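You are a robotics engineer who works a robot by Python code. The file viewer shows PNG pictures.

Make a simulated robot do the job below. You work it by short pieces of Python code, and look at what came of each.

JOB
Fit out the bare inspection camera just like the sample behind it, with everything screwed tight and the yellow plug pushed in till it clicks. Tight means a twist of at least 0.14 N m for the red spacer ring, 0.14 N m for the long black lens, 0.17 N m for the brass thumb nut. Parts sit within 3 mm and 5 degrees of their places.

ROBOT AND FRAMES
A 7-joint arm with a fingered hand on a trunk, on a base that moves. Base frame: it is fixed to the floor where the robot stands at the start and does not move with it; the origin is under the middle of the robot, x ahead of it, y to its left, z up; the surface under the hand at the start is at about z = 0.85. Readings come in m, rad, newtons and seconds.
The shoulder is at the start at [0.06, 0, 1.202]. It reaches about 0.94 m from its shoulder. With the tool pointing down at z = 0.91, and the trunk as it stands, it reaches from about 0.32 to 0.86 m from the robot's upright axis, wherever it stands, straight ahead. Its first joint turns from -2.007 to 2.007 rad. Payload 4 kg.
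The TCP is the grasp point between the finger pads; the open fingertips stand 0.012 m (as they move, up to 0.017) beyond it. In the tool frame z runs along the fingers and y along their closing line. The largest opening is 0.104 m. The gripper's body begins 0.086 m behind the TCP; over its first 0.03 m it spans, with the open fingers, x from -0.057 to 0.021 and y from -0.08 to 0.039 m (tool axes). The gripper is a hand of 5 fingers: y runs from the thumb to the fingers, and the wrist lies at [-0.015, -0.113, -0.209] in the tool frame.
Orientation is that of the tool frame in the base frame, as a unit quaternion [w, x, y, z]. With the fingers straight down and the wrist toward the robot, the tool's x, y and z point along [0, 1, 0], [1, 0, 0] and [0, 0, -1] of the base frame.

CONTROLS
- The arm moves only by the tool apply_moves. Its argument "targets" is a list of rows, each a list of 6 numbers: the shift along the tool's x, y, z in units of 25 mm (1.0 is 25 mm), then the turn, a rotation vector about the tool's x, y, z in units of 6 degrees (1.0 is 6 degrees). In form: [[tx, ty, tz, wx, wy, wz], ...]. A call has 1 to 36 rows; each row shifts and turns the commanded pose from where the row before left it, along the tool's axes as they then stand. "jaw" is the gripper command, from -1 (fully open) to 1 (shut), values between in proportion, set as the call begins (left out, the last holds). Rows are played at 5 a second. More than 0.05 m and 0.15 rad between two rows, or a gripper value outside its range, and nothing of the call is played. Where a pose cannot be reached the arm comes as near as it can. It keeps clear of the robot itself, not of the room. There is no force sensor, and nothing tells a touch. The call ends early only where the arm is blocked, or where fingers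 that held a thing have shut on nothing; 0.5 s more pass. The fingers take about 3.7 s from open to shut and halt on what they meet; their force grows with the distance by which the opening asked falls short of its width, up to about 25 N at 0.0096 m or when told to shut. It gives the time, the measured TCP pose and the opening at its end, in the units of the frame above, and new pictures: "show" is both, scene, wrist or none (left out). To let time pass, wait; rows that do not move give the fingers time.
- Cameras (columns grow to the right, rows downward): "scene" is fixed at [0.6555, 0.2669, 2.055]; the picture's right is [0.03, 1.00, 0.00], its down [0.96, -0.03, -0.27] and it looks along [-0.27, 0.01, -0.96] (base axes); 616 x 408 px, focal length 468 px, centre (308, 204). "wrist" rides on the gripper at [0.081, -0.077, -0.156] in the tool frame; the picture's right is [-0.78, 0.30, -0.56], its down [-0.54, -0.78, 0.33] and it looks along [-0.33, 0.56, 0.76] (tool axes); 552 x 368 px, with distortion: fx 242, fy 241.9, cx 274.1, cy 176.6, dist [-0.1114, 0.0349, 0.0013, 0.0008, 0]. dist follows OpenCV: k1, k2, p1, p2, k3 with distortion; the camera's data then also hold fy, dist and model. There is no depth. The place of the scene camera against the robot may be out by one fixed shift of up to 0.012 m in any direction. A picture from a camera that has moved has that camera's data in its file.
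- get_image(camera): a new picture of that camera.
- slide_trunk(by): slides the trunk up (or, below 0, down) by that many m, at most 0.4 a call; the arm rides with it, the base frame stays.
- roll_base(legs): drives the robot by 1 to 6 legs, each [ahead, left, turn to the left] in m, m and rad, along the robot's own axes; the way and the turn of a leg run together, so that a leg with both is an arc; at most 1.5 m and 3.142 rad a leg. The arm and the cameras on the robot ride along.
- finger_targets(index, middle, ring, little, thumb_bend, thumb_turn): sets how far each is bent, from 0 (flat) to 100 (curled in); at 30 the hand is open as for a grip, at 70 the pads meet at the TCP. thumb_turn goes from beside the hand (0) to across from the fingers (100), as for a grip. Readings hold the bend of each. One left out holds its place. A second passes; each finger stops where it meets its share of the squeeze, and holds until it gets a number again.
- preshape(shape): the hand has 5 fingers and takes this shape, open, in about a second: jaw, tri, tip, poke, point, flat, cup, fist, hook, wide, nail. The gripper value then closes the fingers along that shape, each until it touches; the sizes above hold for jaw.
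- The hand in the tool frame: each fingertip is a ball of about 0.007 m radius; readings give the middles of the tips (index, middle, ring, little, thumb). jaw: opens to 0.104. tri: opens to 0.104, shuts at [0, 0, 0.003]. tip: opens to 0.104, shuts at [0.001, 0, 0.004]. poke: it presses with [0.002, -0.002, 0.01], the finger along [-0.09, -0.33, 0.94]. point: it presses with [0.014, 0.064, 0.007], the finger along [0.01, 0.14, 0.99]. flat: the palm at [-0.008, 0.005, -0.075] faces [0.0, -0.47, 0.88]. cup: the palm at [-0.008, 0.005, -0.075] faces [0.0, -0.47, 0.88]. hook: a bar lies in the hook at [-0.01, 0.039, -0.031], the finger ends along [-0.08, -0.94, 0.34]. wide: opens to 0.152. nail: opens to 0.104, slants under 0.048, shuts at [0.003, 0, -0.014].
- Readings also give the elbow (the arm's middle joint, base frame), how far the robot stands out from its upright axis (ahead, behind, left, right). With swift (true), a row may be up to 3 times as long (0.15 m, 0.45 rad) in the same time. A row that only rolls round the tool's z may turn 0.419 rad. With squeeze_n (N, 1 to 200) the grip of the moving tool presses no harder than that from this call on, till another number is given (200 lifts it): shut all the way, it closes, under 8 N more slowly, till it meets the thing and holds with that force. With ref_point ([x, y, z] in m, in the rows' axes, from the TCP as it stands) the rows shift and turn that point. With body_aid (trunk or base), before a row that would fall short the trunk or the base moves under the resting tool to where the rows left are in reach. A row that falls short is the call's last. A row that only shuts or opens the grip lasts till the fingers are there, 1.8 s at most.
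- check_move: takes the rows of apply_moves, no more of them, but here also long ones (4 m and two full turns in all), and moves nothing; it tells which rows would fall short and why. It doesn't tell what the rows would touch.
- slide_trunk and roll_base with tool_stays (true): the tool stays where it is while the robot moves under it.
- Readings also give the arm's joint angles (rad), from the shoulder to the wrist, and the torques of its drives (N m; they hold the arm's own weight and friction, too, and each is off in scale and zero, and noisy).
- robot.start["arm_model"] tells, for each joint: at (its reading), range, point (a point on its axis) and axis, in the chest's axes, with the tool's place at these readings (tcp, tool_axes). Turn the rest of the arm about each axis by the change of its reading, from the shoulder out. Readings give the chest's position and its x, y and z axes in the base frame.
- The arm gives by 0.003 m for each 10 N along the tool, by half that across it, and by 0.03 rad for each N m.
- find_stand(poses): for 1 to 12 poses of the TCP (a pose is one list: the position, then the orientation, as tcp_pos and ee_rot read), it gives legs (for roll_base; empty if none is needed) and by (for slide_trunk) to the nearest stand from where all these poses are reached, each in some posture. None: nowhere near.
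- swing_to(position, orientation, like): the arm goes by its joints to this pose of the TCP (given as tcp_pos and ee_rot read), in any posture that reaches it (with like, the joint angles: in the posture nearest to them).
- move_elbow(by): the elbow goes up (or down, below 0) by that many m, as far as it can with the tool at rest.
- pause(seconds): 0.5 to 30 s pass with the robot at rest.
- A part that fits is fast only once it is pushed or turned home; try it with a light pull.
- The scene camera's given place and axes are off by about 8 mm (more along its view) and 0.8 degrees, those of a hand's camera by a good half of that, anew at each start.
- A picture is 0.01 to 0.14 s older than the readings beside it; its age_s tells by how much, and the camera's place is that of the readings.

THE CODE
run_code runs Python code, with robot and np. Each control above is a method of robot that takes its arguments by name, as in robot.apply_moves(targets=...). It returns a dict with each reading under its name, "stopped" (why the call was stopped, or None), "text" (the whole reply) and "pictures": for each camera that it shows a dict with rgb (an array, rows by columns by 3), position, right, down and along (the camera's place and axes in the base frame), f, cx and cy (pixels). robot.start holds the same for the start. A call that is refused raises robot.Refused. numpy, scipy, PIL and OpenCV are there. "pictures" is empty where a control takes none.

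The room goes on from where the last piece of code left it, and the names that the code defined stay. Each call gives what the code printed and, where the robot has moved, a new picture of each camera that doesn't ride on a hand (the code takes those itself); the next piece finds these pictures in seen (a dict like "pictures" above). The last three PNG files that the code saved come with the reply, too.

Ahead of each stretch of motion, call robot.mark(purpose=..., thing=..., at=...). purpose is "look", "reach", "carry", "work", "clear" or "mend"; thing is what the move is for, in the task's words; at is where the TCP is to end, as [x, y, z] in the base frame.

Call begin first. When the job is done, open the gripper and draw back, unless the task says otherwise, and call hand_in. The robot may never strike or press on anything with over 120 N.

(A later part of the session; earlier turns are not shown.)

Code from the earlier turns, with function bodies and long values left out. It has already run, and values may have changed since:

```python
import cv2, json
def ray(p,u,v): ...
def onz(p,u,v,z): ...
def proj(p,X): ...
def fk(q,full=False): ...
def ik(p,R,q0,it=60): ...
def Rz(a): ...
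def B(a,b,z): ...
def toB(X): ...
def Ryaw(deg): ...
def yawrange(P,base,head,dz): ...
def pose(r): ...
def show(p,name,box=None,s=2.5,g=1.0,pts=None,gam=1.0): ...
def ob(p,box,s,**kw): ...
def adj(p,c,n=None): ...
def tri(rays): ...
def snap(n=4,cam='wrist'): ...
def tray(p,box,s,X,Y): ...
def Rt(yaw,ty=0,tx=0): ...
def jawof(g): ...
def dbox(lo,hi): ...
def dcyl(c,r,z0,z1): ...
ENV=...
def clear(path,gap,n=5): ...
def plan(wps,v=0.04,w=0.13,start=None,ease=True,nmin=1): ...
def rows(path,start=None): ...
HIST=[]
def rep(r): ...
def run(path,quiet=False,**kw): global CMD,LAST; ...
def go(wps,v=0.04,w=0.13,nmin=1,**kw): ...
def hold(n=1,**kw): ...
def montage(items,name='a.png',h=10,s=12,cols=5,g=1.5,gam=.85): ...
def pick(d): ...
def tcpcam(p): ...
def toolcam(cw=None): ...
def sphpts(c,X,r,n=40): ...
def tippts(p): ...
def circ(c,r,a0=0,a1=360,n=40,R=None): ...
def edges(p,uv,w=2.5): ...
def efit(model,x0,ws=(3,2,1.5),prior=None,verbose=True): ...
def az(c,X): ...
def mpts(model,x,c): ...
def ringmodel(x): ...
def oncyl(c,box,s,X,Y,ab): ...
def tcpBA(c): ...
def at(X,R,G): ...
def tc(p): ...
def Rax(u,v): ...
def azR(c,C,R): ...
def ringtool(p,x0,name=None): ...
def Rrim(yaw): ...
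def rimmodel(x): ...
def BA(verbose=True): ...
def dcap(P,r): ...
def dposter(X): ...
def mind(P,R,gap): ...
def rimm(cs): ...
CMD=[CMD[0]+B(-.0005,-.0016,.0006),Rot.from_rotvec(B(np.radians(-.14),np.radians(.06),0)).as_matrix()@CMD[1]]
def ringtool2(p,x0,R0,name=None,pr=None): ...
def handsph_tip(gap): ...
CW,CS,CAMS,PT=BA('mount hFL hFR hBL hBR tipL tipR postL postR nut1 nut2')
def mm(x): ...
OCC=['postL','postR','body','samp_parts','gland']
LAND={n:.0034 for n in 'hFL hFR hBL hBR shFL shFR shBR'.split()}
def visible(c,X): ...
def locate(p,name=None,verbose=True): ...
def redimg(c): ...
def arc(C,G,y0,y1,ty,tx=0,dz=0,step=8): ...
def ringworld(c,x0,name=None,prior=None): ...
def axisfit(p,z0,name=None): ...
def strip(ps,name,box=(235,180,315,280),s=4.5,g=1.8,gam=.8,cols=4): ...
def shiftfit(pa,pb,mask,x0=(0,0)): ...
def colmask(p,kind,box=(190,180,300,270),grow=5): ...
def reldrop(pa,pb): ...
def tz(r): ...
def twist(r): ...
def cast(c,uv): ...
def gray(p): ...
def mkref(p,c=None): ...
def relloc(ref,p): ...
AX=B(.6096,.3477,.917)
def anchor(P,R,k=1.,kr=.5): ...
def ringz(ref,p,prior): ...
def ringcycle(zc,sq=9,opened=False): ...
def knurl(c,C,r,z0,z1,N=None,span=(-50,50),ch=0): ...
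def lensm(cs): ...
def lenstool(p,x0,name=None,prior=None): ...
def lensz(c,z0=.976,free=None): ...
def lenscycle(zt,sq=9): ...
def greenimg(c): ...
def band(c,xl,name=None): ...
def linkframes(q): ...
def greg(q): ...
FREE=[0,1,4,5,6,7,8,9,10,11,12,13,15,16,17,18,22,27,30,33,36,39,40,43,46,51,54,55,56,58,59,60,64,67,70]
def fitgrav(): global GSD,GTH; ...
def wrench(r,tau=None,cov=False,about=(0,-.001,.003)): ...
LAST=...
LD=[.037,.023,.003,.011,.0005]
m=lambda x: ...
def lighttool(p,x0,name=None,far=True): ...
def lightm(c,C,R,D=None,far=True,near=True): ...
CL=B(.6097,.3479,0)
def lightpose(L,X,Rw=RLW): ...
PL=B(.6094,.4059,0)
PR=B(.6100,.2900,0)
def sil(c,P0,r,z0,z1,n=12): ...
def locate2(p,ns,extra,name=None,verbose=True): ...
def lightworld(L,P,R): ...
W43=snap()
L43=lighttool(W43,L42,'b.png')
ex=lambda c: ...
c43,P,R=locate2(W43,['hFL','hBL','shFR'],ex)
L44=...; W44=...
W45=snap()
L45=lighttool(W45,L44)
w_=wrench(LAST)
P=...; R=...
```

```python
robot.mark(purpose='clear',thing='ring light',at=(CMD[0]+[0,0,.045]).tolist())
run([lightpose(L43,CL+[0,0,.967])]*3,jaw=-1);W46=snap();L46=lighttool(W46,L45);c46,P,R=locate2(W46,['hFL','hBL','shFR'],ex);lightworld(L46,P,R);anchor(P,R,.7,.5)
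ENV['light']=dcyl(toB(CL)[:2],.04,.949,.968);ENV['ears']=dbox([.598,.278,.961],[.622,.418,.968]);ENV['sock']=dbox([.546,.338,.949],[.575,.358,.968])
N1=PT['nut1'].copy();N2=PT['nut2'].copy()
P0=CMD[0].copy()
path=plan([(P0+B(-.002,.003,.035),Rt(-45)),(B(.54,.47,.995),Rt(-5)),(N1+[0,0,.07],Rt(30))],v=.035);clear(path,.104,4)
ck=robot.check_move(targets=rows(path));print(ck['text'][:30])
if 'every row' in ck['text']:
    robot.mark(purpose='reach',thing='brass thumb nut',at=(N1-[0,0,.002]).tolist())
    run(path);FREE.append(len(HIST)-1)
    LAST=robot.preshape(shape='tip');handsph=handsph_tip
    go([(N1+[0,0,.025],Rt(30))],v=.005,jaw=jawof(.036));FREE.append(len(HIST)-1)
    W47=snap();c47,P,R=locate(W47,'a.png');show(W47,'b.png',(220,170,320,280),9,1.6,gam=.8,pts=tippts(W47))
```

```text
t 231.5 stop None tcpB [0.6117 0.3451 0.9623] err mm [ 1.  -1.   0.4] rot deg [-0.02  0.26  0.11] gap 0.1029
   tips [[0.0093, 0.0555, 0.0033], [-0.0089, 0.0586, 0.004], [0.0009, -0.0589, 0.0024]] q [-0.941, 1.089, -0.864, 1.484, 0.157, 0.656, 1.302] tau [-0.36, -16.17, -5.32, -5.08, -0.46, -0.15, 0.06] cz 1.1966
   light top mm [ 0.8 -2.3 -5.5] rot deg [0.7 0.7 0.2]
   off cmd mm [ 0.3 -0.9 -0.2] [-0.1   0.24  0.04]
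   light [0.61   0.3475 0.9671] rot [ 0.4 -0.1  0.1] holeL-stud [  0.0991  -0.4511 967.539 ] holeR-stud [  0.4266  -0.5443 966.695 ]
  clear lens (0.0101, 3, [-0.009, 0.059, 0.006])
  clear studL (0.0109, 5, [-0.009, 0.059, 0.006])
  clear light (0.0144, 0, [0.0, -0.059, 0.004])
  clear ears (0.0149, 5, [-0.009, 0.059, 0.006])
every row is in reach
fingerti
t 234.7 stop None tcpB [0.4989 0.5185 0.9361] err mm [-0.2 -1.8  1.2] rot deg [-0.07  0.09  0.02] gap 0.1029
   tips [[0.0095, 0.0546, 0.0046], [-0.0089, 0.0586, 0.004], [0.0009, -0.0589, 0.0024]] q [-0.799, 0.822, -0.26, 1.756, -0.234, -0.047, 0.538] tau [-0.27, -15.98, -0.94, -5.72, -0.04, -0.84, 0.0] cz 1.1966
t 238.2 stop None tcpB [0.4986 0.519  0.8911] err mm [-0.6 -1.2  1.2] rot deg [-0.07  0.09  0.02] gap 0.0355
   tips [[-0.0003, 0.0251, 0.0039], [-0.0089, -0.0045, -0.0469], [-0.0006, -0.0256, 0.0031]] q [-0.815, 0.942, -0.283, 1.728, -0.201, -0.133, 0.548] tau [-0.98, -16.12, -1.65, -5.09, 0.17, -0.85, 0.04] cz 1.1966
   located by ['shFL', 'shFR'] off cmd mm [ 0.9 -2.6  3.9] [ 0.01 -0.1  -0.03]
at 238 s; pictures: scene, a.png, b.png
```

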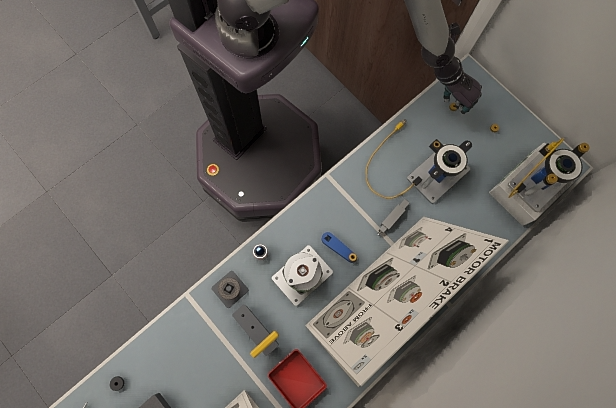

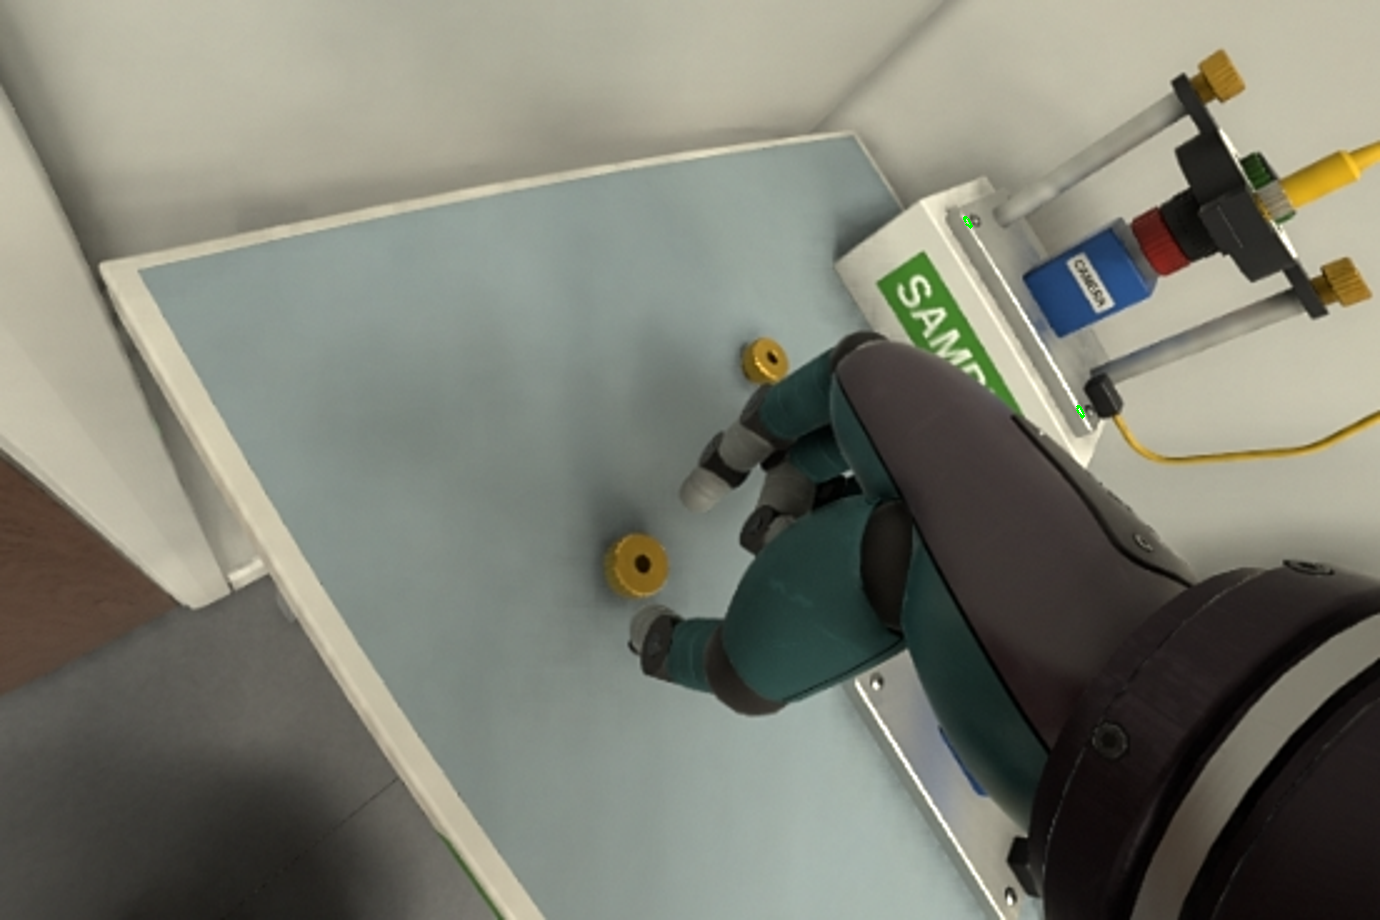

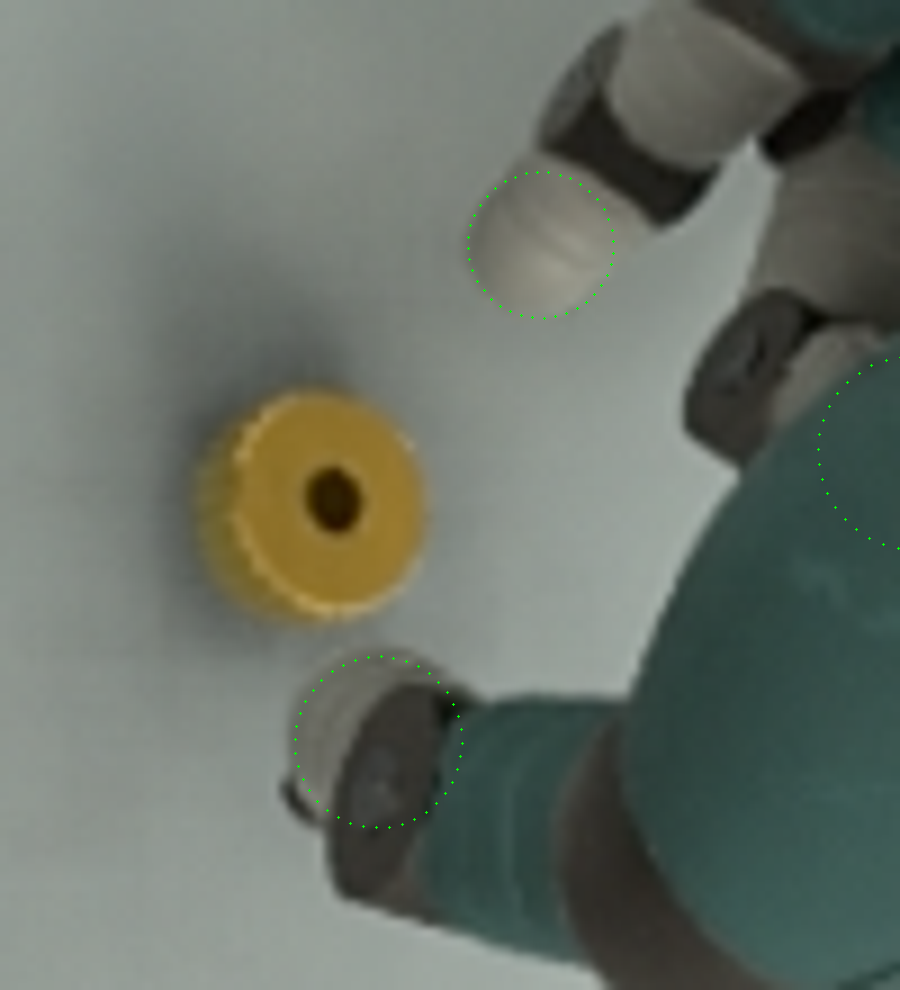

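```python
c47,P,R=locate2(W47,['nut1','nut2','hFL','hFR'],lambda c:[]);anchor(P,R,1,.5)
def yel(c):
    a=np.asarray(c['rgb'],float);q=dict(c);q['rgb']=np.repeat((150*np.clip((a[...,0]-a[...,2])/(a[...,0]+a[...,2]+6),0,1))[...,None],3,2);return q
a=az(c47,N1)
ND=efit(lambda x:[(c47,circ(N1,x[0])),(yel(c47),circ(N1,x[1],a+95,a+265)),(yel(c47),circ(N1-[0,0,x[2]],x[1],a-80,a+80))],[.003,.011,.009])
def nutm(c,C,R,lo=-50,hi=75):
    a=azR(c,C,R);y=yel(c)
    return [(c,circ(C,ND[0],R=R,n=24)),(y,circ(C,ND[1],a+95,a+265,36,R)),(y,circ(C+R[:,2]*ND[2],ND[1],a+lo,a+hi,26,R))]
def nuttool(p,x0,name=None,prior=None):
    c=tc(p);m=lambda x:nutm(c,x[:3],Rax(*x[3:]))
    x=efit(m,x0,verbose=False,prior=prior)
    if name: show(p,name,(240,185,310,265),11,1.6,gam=.8,pts=np.vstack([mpts(m,x,c),tippts(p)]))
    print('   nut top mm',(x[:3]*1000).round(1),'axis deg',np.degrees(x[3:]).round(1));return x
Gn=np.array([0,-.0012,-.0012]);Rn=Rt(30)
go([at(N1+[0,0,.012],Rn,Gn),at(N1,Rn,Gn)],v=.009)
W48=snap();c,P,R=locate2(W48,['nut1','nut2','hFL','hFR'],lambda c:[]);t=R.T@(N1-P);print(t*1000,wrench(LAST));n48=nuttool(W48,np.r_[t,0,0],'a.png')
```

```text
off cmd mm [-1.2 -1.4  1.9] [ 0.07 -0.07 -0.1 ]
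fit [0.0032 0.0103 0.0098] rms 0.33 119
t 239.6 stop None tcpB [0.5017 0.5212 0.8625] err mm [ 1.5  0.4 -1.2] rot deg [-0.07  0.09  0.02] gap 0.0355
   tips [[-0.0003, 0.0251, 0.0039], [-0.0089, -0.0045, -0.0469], [-0.0006, -0.0256, 0.0031]] q [-0.819, 1.023, -0.288, 1.688, -0.18, -0.169, 0.552] tau [-0.97, -16.85, -1.9, -4.74, 0.2, -0.83, 0.03] cz 1.1966
   off cmd mm [0.9 0.8 0.3] [-0.21 -0.08 -0.1 ]
[-0.279  -2.3702 -0.9106] [-0.1    0.3    0.    -0.039 -0.005  0.044]
   nut top mm [ 3.8 -6.1 -8.8] axis deg [1.2 5.2]
at 240 s; pictures: scene, a.png
```

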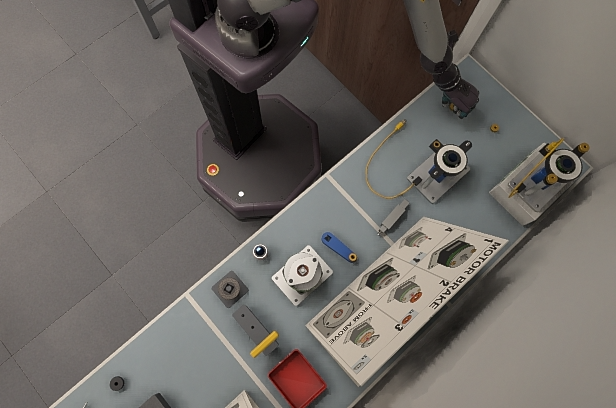

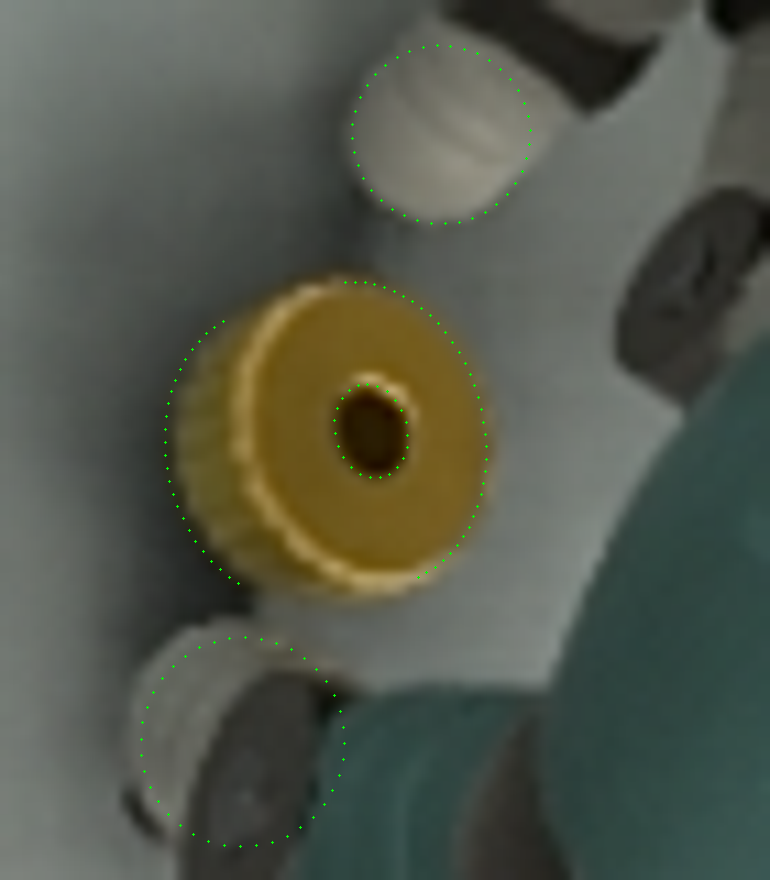

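```python
ct=tc(W48);a=azR(ct,t,np.eye(3))
ND=efit(lambda x:[(ct,circ(t,x[0],R=np.eye(3))),(ct,circ(t,x[1],a+95,a+265,R=np.eye(3))),(ct,circ(t+[0,0,x[2]],x[1],a-50,a+75,R=np.eye(3)))],[.003,.011,.009])
def nutm(c,C,R,lo=-40,hi=75):
    a=azR(c,C,R)
    return [(c,circ(C,ND[0],R=R,n=36)),(c,circ(C,ND[1],a+100,a+260,36,R)),(c,circ(C+R[:,2]*ND[2],ND[1],a+lo,a+hi,26,R))]
NPR=[1,1,2e-5,1,1]
n48=nuttool(W48,np.r_[t,0,0],prior=NPR)
run([(CMD[0]+CMD[1]@[0,-.0006,0],CMD[1])]*6,jaw=1,squeeze_n=3);n49=nuttool(snap(),n48,'a.png',NPR)
robot.mark(purpose='carry',thing='brass thumb nut',at=(PR+[0,0,.985]).tolist())
if LAST['finger_gap']<.0235:
    go([(CMD[0]+[0,0,.014],CMD[1])],v=.007);W50=snap();n50=nuttool(W50,n49,'b.png',NPR)
```

```text
fit [0.0032 0.0107 0.0096] rms 0.28 120
   nut top mm [-0.3 -2.3 -0.9] axis deg [-0.6  2.5]
t 241.7 stop None tcpB [0.502  0.5225 0.8632] err mm [ 2.3  2.  -0.5] rot deg [-0.07  0.09  0.02] gap 0.0169
   tips [[0.0013, 0.0142, 0.0039], [-0.0093, -0.0044, -0.0524], [0.0, -0.0175, 0.0035]] q [-0.82, 1.023, -0.29, 1.689, -0.178, -0.171, 0.552] tau [-0.5, -17.32, -1.64, -4.62, 0.12, -0.78, 0.03] cz 1.1966
   nut top mm [-0.2 -0.6 -0.9] axis deg [-1.8  0.7]
t 243.1 stop None tcpB [0.501  0.5219 0.8772] err mm [ 1.3  1.4 -0.5] rot deg [-0.07  0.09  0.02] gap 0.0153
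   tips [[0.0002, 0.0144, 0.0041], [-0.0093, -0.0044, -0.0524], [0.0, -0.0175, 0.0035]] q [-0.817, 0.984, -0.284, 1.703, -0.187, -0.148, 0.545] tau [-0.29, -17.55, -1.65, -4.91, 0.13, -0.79, 0.0] cz 1.1966
   nut top mm [-0.3 -0.3 -0.9] axis deg [-0.6  0.4]
at 243 s; pictures: scene, a.png, b.png
```

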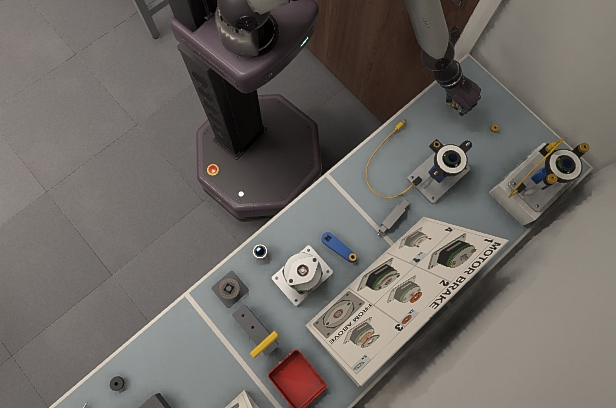

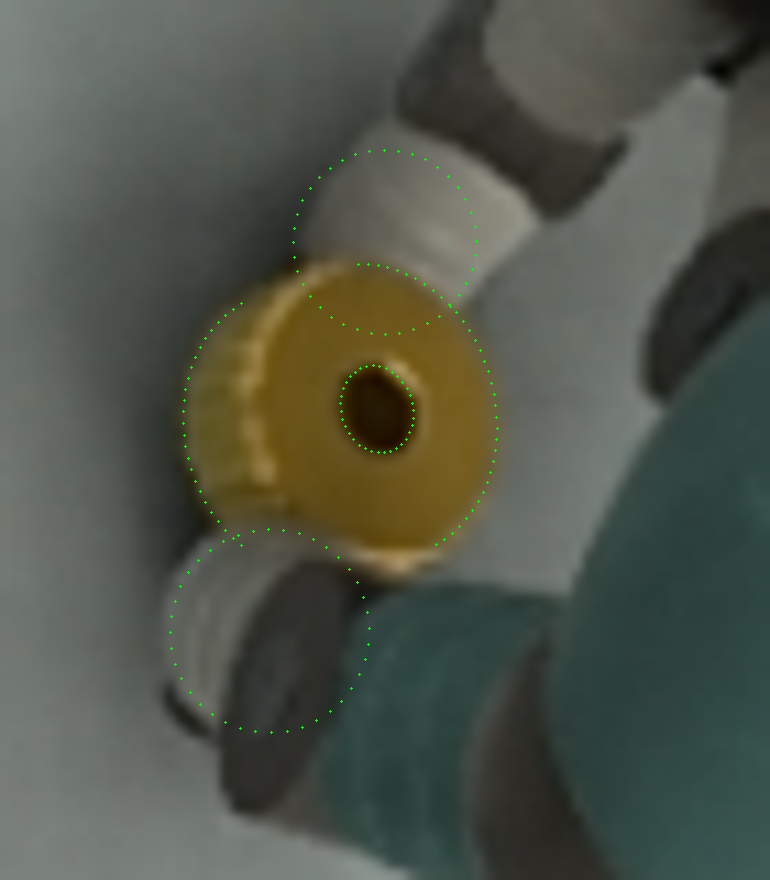

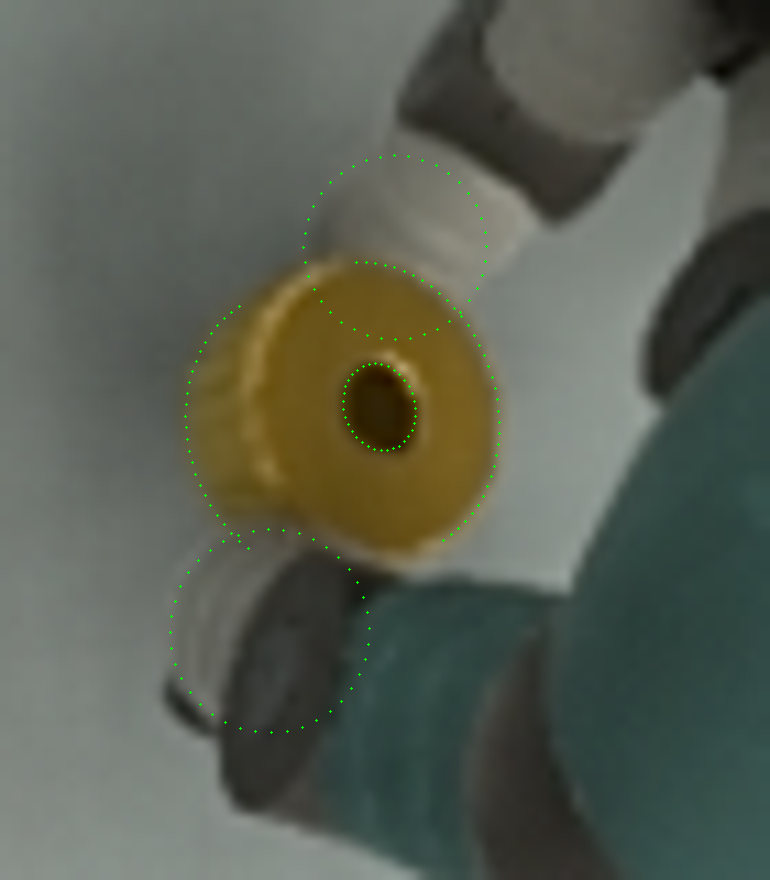

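```python
Gn=n50[:3].copy();Rn=Rt(150)
path=plan([at(B(.505,.50,.96),Rt(45),Gn),at(B(.545,.37,1.015),Rt(105),Gn),at(B(.6,.298,1.02),Rt(142),Gn),at(PR+[0,0,1.012],Rn,Gn)],v=.028,w=.12);clear(path,.02,3);print(len(path))
pp=arc(PR+[0,0,.984],Gn,150,-80,0,step=20);clear(pp,.034,4)
ck=robot.check_move(targets=rows(path[::-3][::-1]+pp));print(ck['text'][:40])
if 'every row' in ck['text']:
    run(path);FREE.append(len(HIST)-1);LAND.pop('nut1')
    W51=snap();n51=nuttool(W51,n50,prior=NPR);c51,P,R=locate(W51,'a.png')
    show(W51,'b.png',(220,170,320,280),9,1.8,gam=.7,pts=np.vstack([proj(c51,circ(PR+[0,0,.9775],.0028,n=16)),proj(c51,circ(PR+[0,0,.9675],.012,n=30))]))
```

```text
clear studR (0.0268, 19, [0.0, -0.017, 0.004])
  clear ears (0.0322, 19, [0.0, -0.017, 0.004])
  clear light (0.0338, 19, [0.0, 0.017, 0.004])
20
  clear light (0.0041, 12, [0.0, -0.024, 0.004])
  clear ears (0.0041, 12, [0.0, -0.024, 0.004])
  clear lens (0.0071, 3, [0.001, 0.029, -0.003])
  clear studR (0.0136, 0, [0.0, -0.024, 0.004])
every row is in reach
fingertips at the 
t 248.1 stop None tcpB [0.6116 0.2901 1.012 ] err mm [2.1 0.2 0.9] rot deg [-0.07 -0.25  0.12] gap 0.0149
   tips [[0.0002, 0.0144, 0.0041], [-0.0093, -0.0044, -0.0524], [0.0, -0.0175, 0.0035]] q [0.386, 1.435, 1.358, 0.808, -0.756, 1.813, -2.021] tau [-0.55, -19.77, 6.16, -1.67, 0.8, 0.37, 0.05] cz 1.1973
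   nut top mm [-0.1 -0.2 -0.9] axis deg [-1.3  0.8]
   located by ['hFR', 'hBR', 'shFR'] off cmd mm [ 2.2 -0.9 -0.2] [-0.11 -0.21  0.07]
at 248 s; pictures: scene, a.png, b.png
```

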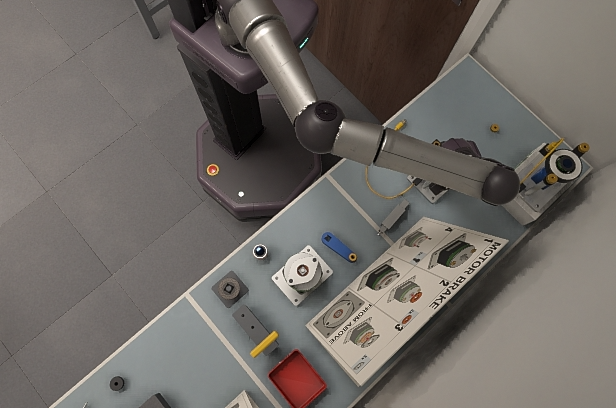

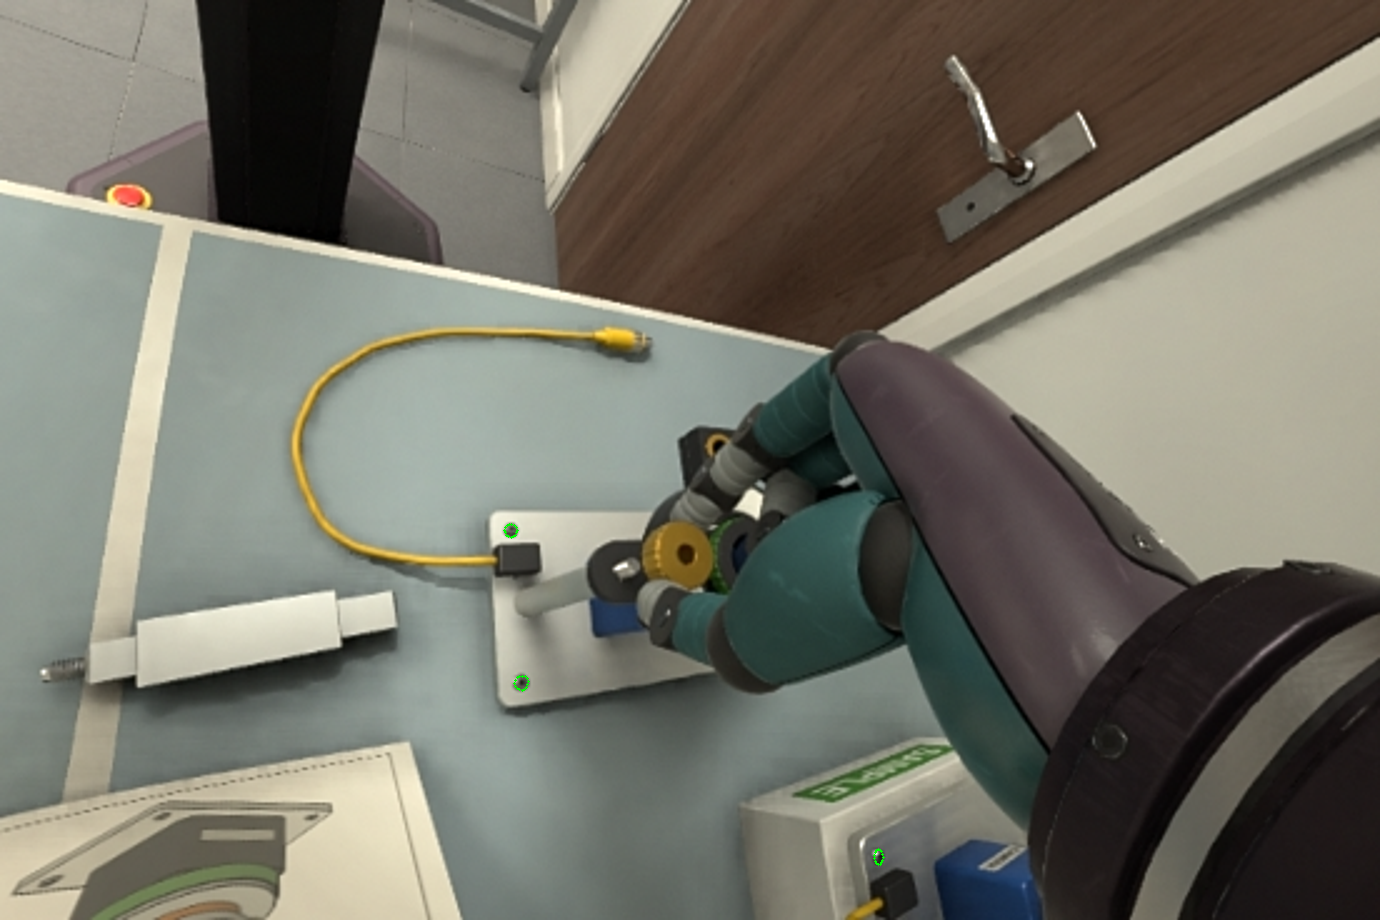

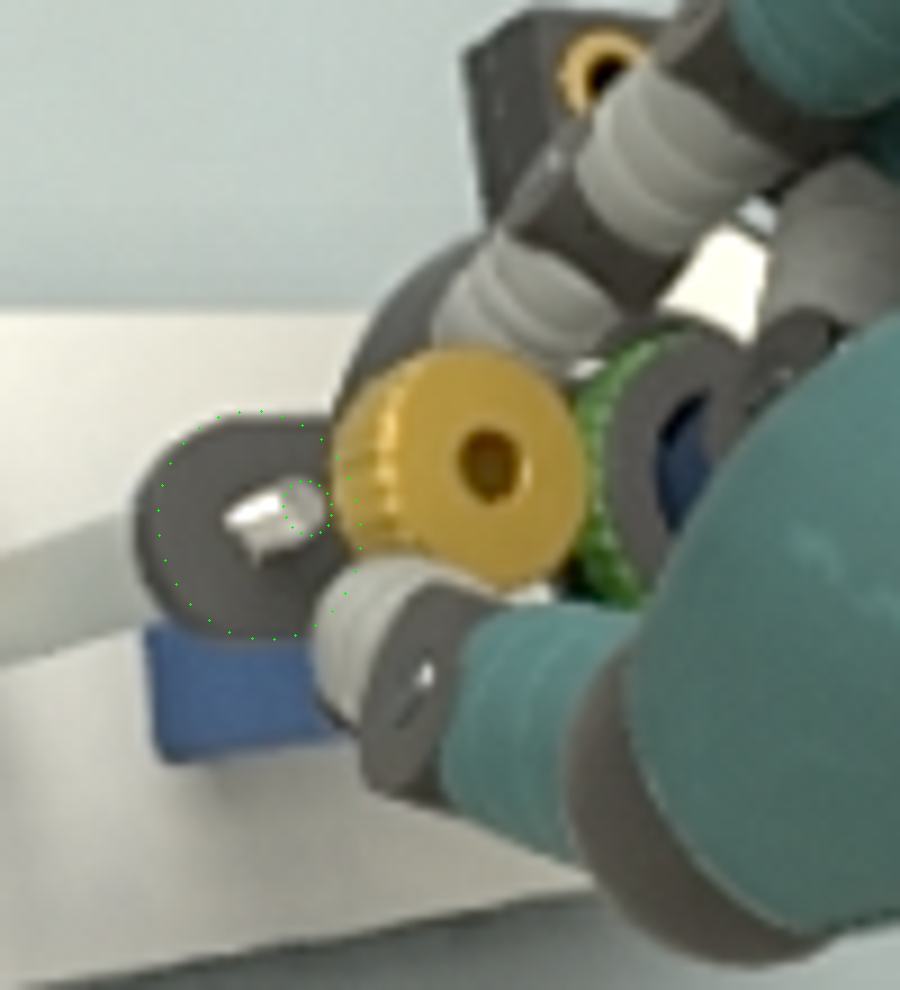

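```python
anchor(P,R,.85,.5);Gn=np.array([-.0002,-.0002,-.0009])
def nutworld(n,P,R,post):
    ax=R@Rax(*n[3:])[:,2];T=P+R@n[:3];print('   nut top',(toB(T-post)*1000).round(1),'bottom',(toB(T+ax*.0147-post)*1000).round(1))
run([at(PR+[0,0,z],Rn,Gn) for z in(1.008,1.002,.997,.995)])
W52=snap();n52=nuttool(W52,n51,'a.png',prior=NPR);c52,P,R=locate(W52);nutworld(n52,P,R,PR);print(wrench(LAST))
```

```text
t 249.5 stop None tcpB [0.6093 0.2918 0.9947] err mm [-0.4  1.9  0.6] rot deg [-0.09 -0.13 -0.04] gap 0.012
   tips [[0.0002, 0.0151, 0.0056], [-0.0093, -0.0044, -0.0524], [-0.0008, -0.0188, 0.0031]] q [0.389, 1.456, 1.342, 0.827, -0.761, 1.78, -2.026] tau [-0.89, -19.81, 6.3, -2.34, 0.7, 0.52, 0.0] cz 1.1973
   nut top mm [-0.4 -0.2 -0.9] axis deg [ 0.2 -0. ]
   located by ['hFR', 'hBR', 'shFR'] off cmd mm [-0.4  0.6 -0.6] [-0.02 -0.2   0.06]
   nut top [ -0.2   0.8 994.4] bottom [ -0.1   0.7 979.7]
[-0.1   -0.1    0.1   -0.048  0.004 -0.013]
at 250 s; pictures: scene, a.png
```

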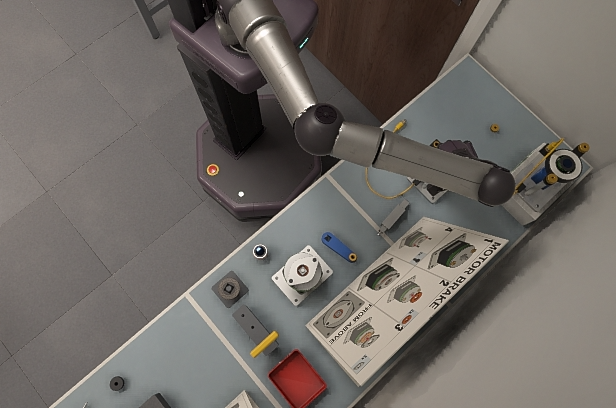

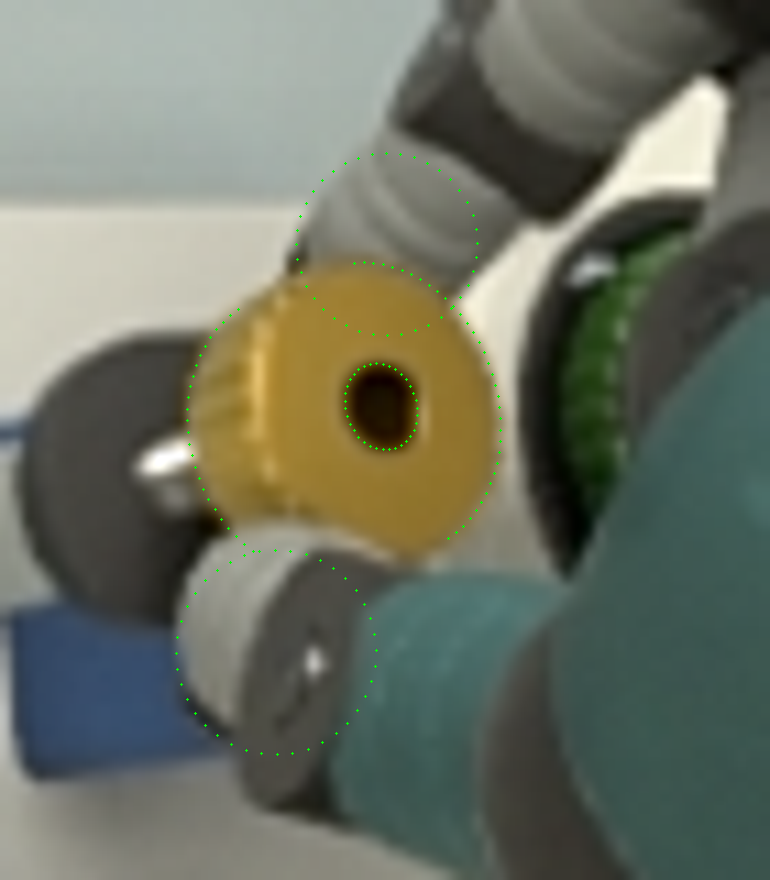

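```python
anchor(P,R,.6,0)
for z in(.9905,.9875,.985,.9825):
    run([at(PR+[0,0,z+.0015],Rn,Gn),at(PR+[0,0,z],Rn,Gn)],quiet=True)
    W53=snap(3);n53=nuttool(W53,n52,'a.png',prior=NPR);c53,P,R=locate(W53);nutworld(n53,P,R,PR);w_=wrench(LAST);print(z,w_,LAST['finger_gap'])
    if w_[2]>1.4 or (P-CMD[0])[2]>.0016 or np.abs(np.degrees(n53[3:])).max()>4 or np.linalg.norm(n53[:2]-n52[:2])>.001: break
```

```text
nut top mm [-0.1  0.3 -0.9] axis deg [1.3 0.8]
   located by ['hFR', 'hBR', 'shFR'] off cmd mm [-0.3  0.  -0.8] [-0.09 -0.21  0.06]
   nut top [ -0.8   0.2 989.7] bottom [ -0.6  -0.2 975. ]
0.9905 [-0.2   -0.1   -0.3   -0.042  0.003 -0.059] 0.0142
   nut top mm [-0.2  0.4 -0.9] axis deg [0.5 2.1]
   located by ['hFR', 'hBR', 'shFR'] off cmd mm [-0.4  0.2 -1. ] [-0.13 -0.31  0.12]
   nut top [ -0.9   0.5 986.5] bottom [ -0.9  -0.1 971.9]
0.9875 [-0.6    0.3   -0.3    0.034 -0.002  0.068] 0.0142
   nut top mm [-0.1  0.3 -0.9] axis deg [-0.9  0.6]
   located by ['hFR', 'hBR', 'shFR'] off cmd mm [-0.1  0.7  0. ] [-0.08 -0.21  0.14]
   nut top [ -0.6   0.8 985. ] bottom [ -0.8   0.8 970.3]
0.985 [-0.1    0.8    1.4    0.066  0.001  0.057] 0.0143
   nut top mm [-1.4  0.6 -0.9] axis deg [-2.4 -0.8]
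   located by ['hFR', 'hBR', 'shFR'] off cmd mm [-0.7  0.2  0.7] [-0.08 -0.25  0.1 ]
   nut top [ -0.8   1.6 983.3] bottom [ -1.2   2.1 968.6]
0.9825 [ 0.2    1.1    4.4    0.023 -0.008  0.075] 0.0146
at 253 s; pictures: scene, a.png
```

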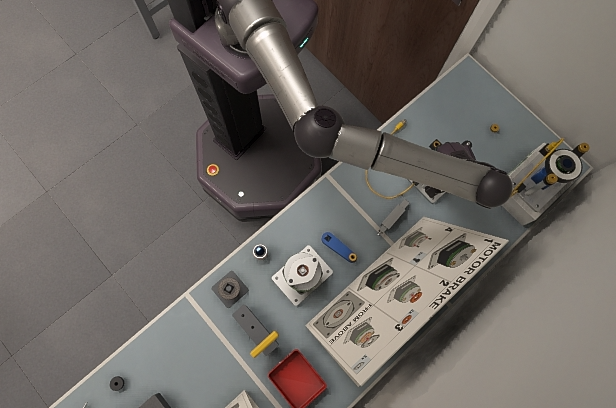

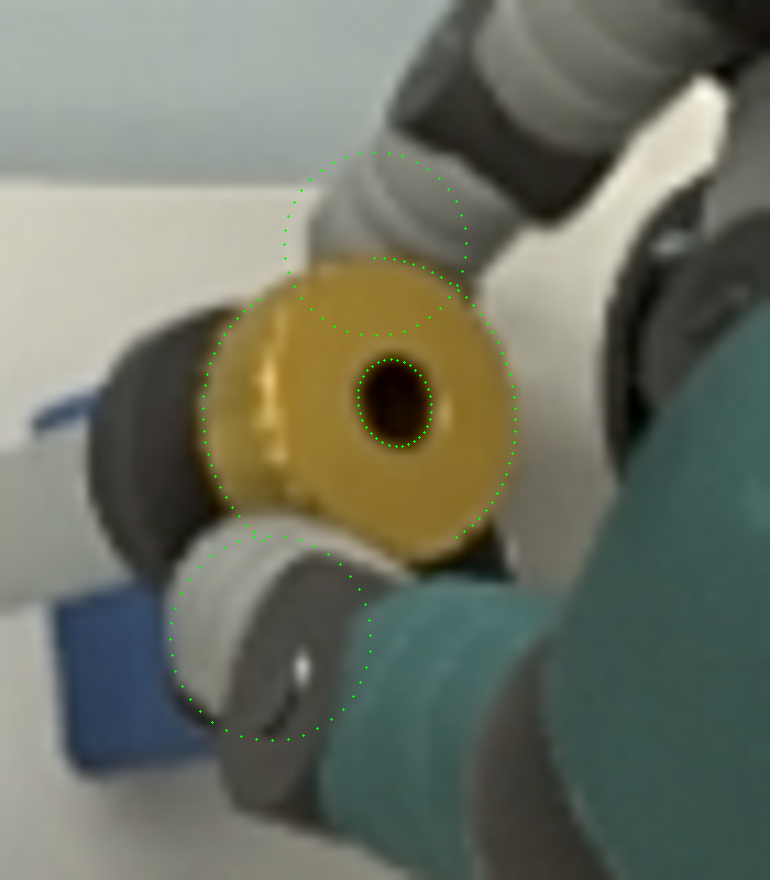

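```python
G1=np.array([0,0,-.0012])
def nutz(c,post,z0=.984,name=None):
    a=np.radians(az(c,post));e=B(-np.sin(a),np.cos(a),0);Rv=Rt(0)
    m=lambda y:nutm(c,post+e*y[0]+[0,0,y[1]],Rv)[:2]
    x=efit(m,[0,z0],verbose=False);P,R=tcpBA(c);X=post+e*x[0]+[0,0,x[1]]
    if name: show(c,name,(240,185,310,265),11,1.6,gam=.8,pts=mpts(m,x,c))
    print('   nut side mm %.2f z %.5f'%(x[0]*1000,x[1]),'in tool',(R.T@(X-P)*1000).round(1));return X
for yend in(-130,-110,-80):
    pp=arc(PR+[0,0,.984],G1,150,yend,0,step=10);ck=robot.check_move(targets=rows(pp));print(yend,ck['text'][:200])
    if 'every row' in ck['text']: break
clear(pp,.034,6)
X=nutz(c53,PR,.985)
```

```text
-130 every row is in reach
fingertips at the last pose, as now bent (base frame): [[0.284, 0.6, 0.978], [0.274, 0.618, 1.036], [0.258, 0.62, 1.044], [0.247, 0.621, 1.049], [0.283, 0.632, 0.98]]
  clear light (0.0038, 2, [0.0, 0.024, 0.004])
  clear ears (0.0038, 3, [0.0, 0.024, 0.004])
  clear lens (0.0071, 6, [0.001, 0.029, -0.003])
  clear studR (0.0138, 15, [0.0, 0.024, 0.004])
  clear postR (0.0175, 14, [0.0, 0.024, 0.004])
  clear sock (0.0262, 2, [0.002, 0.033, -0.007])
   nut side mm -0.39 z 0.98581 in tool [-0.1 -0.6 -3.5]
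at 253 s; pictures: scene
```

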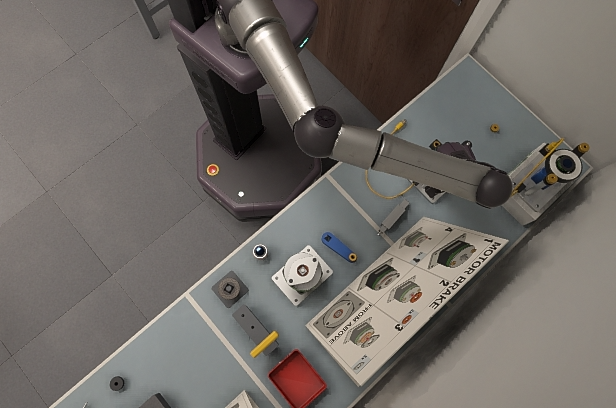

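```python
robot.mark(purpose='work',thing='brass thumb nut',at=CMD[0].tolist())
C=PR+[0,0,.9838]
path=[at(C,Rt(148),G1)]+arc(C,G1,148,-130,0,step=12)
run(path[:12],squeeze_n=5);W54=snap(3);c,P,R=locate(W54);nutz(c,PR,.9855,'a.png');print(wrench(LAST))
if not LAST['stopped'] and LAST['finger_gap']>.011:
    run(path[12:]);W55=snap(3);c,P,R=locate(W55,'c.png');nutz(c,PR,.985,'b.png');print(wrench(LAST))
```

```text
t 256.1 stop None tcpB [0.6096 0.2925 0.9819] err mm [-0.4  2.5 -0.7] rot deg [0.34 0.12 0.16] gap 0.0153
   tips [[-0.0003, 0.0141, 0.0053], [-0.0091, -0.0027, -0.0569], [0.001, -0.0165, 0.003]] q [0.286, 0.735, 0.419, 1.78, -0.733, 0.072, 0.344] tau [1.37, -15.82, 0.94, -5.56, -0.08, -0.15, -0.11] cz 1.1956
   located by ['hFL', 'hFR', 'hBL', 'shFR', 'shBR', 'nut2'] off cmd mm [-2.5  1.7  1. ] [0.49 0.05 0.07]
   nut side mm 1.11 z 0.98679 in tool [-3.4  0.7 -3.2]
[-3.2   -3.9   -2.    -0.061  0.002  0.048]
t 259.4 stop None tcpB [0.6113 0.2889 0.9825] err mm [ 1.3 -1.1 -0.1] rot deg [-0.4  -0.12  0.19] gap 0.0141
   tips [[0.0008, 0.0139, 0.0037], [-0.0091, -0.0027, -0.0569], [0.0004, -0.0173, 0.0029]] q [-0.52, 1.248, -0.726, 0.857, 0.286, 1.714, 2.416] tau [-3.62, -22.2, -1.35, -6.24, 0.56, 1.59, -0.13] cz 1.1971
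   located by ['hFL', 'hBR'] off cmd mm [ 1.5 -0.3 -1.4] [-0.4  -0.12  0.24]
   nut side mm 0.67 z 0.98498 in tool [-1.7  0.3 -3.8]
[-6.1   -1.9   -3.1    0.031 -0.001  0.101]
at 259 s; pictures: scene, a.png, c.png, b.png
```

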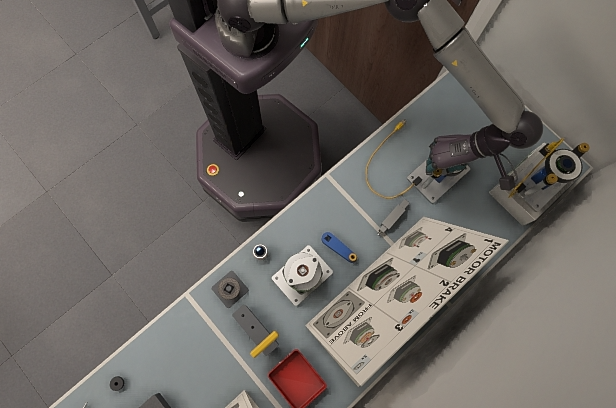

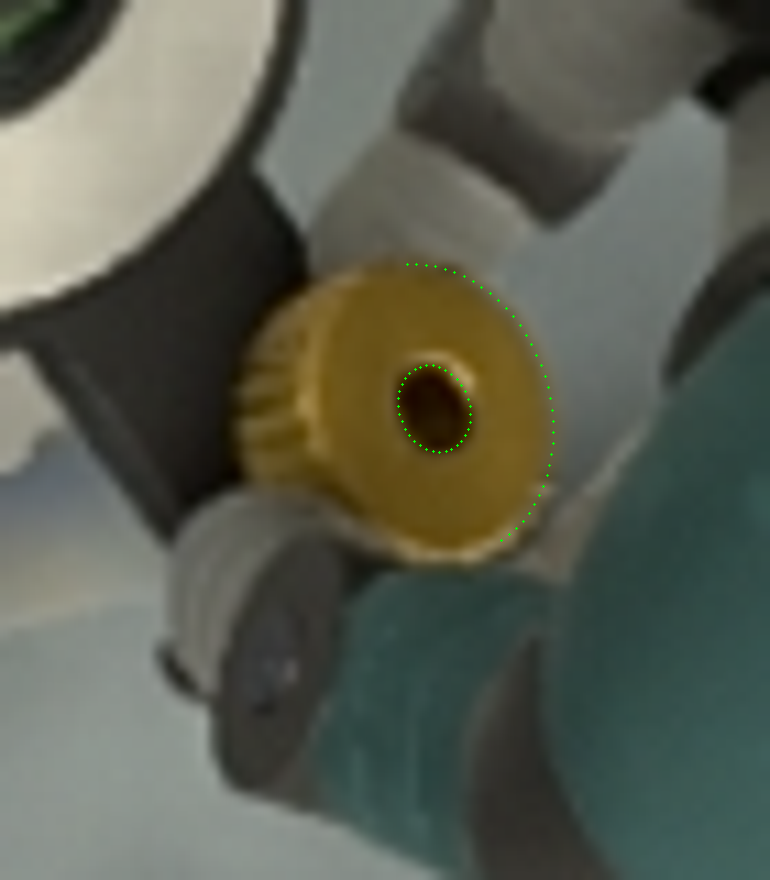

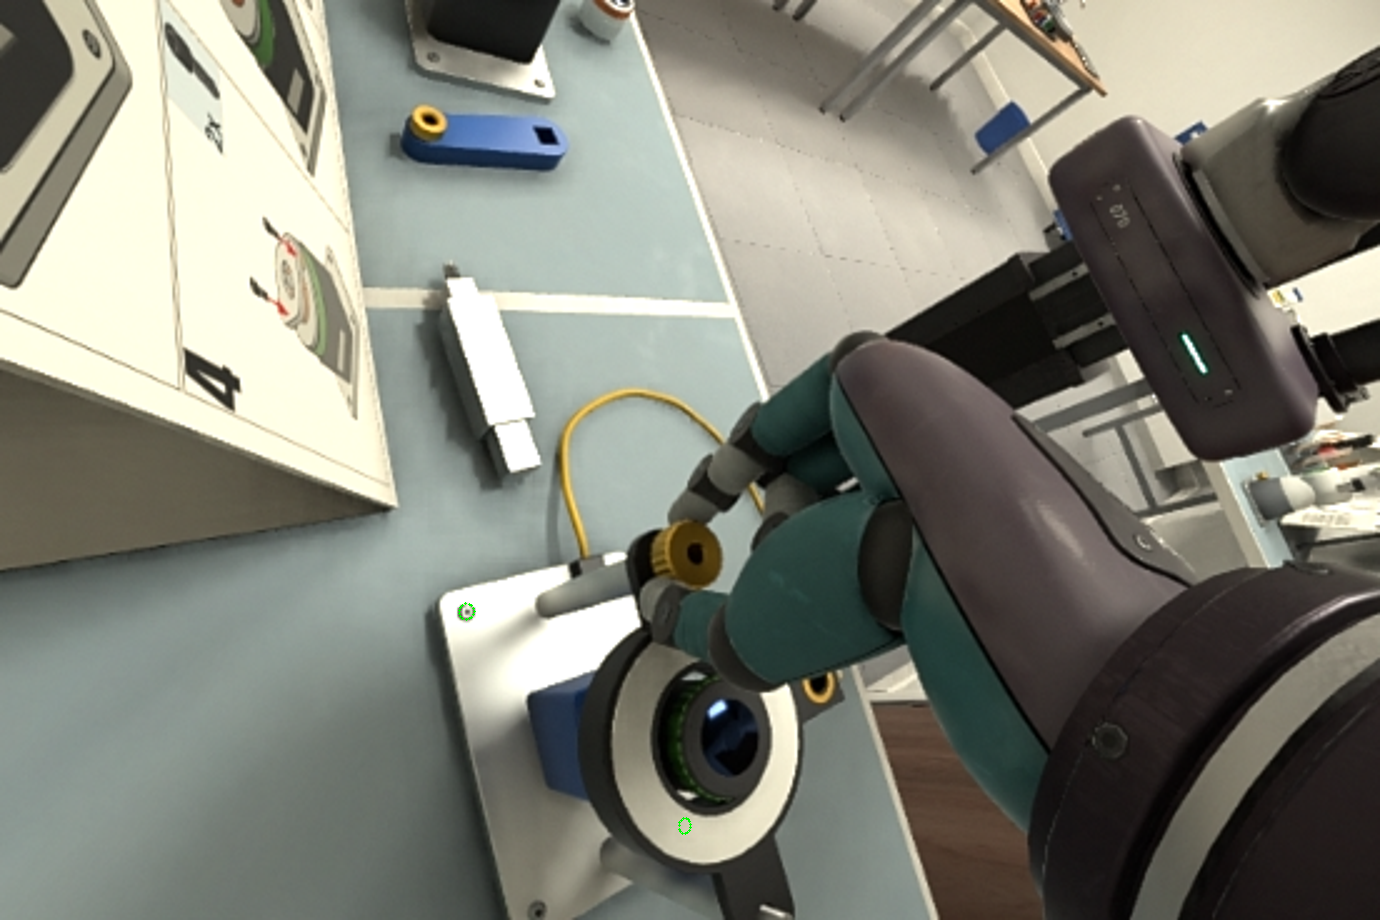

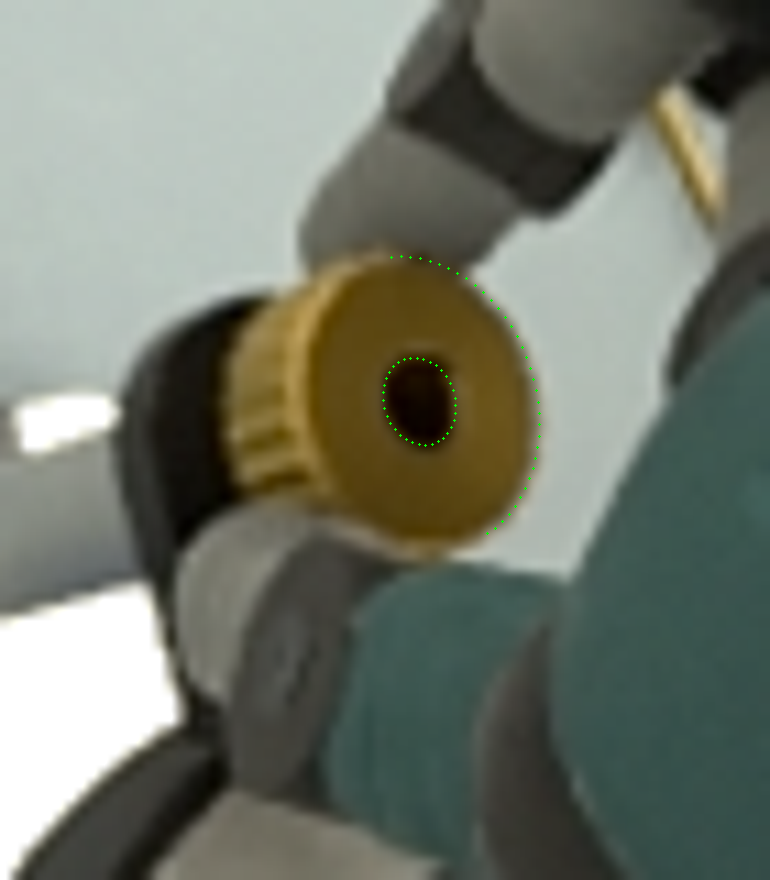

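```python
HM=np.zeros((368,552),np.uint8);cv2.fillPoly(HM,[(np.array([(615,640),(630,520),(665,455),(740,360),(870,320),(1020,395),(1200,560),(1380,550),(1380,920),(1015,920),(895,670),(760,730),(625,690)])/2.5).astype(np.int32)],1)
OCC+=['light','ears','sock','lens']
def masked(c0,X):
    uv=proj(c0,X);ok=(uv[:,0]>5)&(uv[:,0]<546)&(uv[:,1]>5)&(uv[:,1]<362);ok[ok]&=HM[uv[ok,1].astype(int),uv[ok,0].astype(int)]==0
    runs=np.split(np.arange(len(X)),np.nonzero(np.diff(ok))[0]+1);return [X[r] for r in runs if ok[r[0]] and len(r)>3]
def locate3(p,name=None,verbose=True):
    c0=adj(p,CW);ns=[n for n in LAND if visible(c0,PT[n])]
    segs=masked(c0,circ(CL+[0,0,.968],LD[0],n=50))+masked(c0,circ(AX+[0,0,.0578],.0113,n=24))
    return locate2(p,ns,lambda c:[(c,s) for s in segs],name,verbose)
c,P,R=locate3(W55,'c.png');nutz(c,PR,.985)
c,P,R=locate3(W54,verbose=False);nutz(c,PR,.985)
c,P,R=locate3(W53,verbose=False);nutz(c,PR,.985)
C=PR+[0,0,.985]
run([at(C,Rt(-130),G1)]*3,jaw=jawof(.034),quiet=True);FREE.append(len(HIST)-1)
p=snap(3);c,P,R=locate3(p);nutz(c,PR,.985);OFFS={-130:toB(P-CMD[0])}
path=arc(C,G1,-130,150,0,step=19)
for seg in(path[:8],path[8:]):
    run(seg,quiet=True);FREE.append(len(HIST)-1);p=snap(3);c,P,R=locate3(p);nutz(c,PR,.985);OFFS[round(np.degrees(np.arctan2(*toB(CMD[1][:,1])[[1,0]])))]=toB(P-CMD[0]);print(wrench(LAST),LAST['joint angles'])
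W56=p;nutz(c,PR,.985,'a.png');print(OFFS)
```

```text
off cmd mm [ 1.2 -0.4 -0.8] [-0.37 -0.09  0.26]
   nut side mm 0.51 z 0.98600 in tool [-1.5  0.1 -4.2]
   nut side mm 0.12 z 0.98528 in tool [-3.6  0.8 -3. ]
   nut side mm -0.32 z 0.98570 in tool [-0.1 -0.6 -3.5]
   off cmd mm [-0.1  2.8 -0.7] [0.03 0.16 0.49]
   nut side mm 0.81 z 0.98558 in tool [ 1.3  1.5 -2.5]
   off cmd mm [-2.   1.1  0.5] [ 0.13  0.03 -0.02]
   nut side mm 0.09 z 0.98481 in tool [-1.5  1.7 -0.6]
[-0.    -0.5   -0.7   -0.049  0.005 -0.08 ] [-0.152, 0.675, -0.059, 1.805, -0.572, 0.024, 0.654]
   off cmd mm [-0.2  0.3  0.1] [ 0.17 -0.    0.22]
   nut side mm -0.53 z 0.98559 in tool [ 0.5  0.  -1.7]
[-0.5    0.7    0.7    0.06   0.004  0.097] [0.382, 1.466, 1.316, 0.815, -0.747, 1.768, -2.046]
   nut side mm -0.53 z 0.98559 in tool [ 0.5  0.  -1.7]
{-130: array([-0.0001,  0.0028, -0.0007]), 10: array([-0.002 ,  0.0011,  0.0005]), 150: array([-0.0002,  0.0003,  0.0001])}
at 267 s; pictures: scene, c.png, a.png
```

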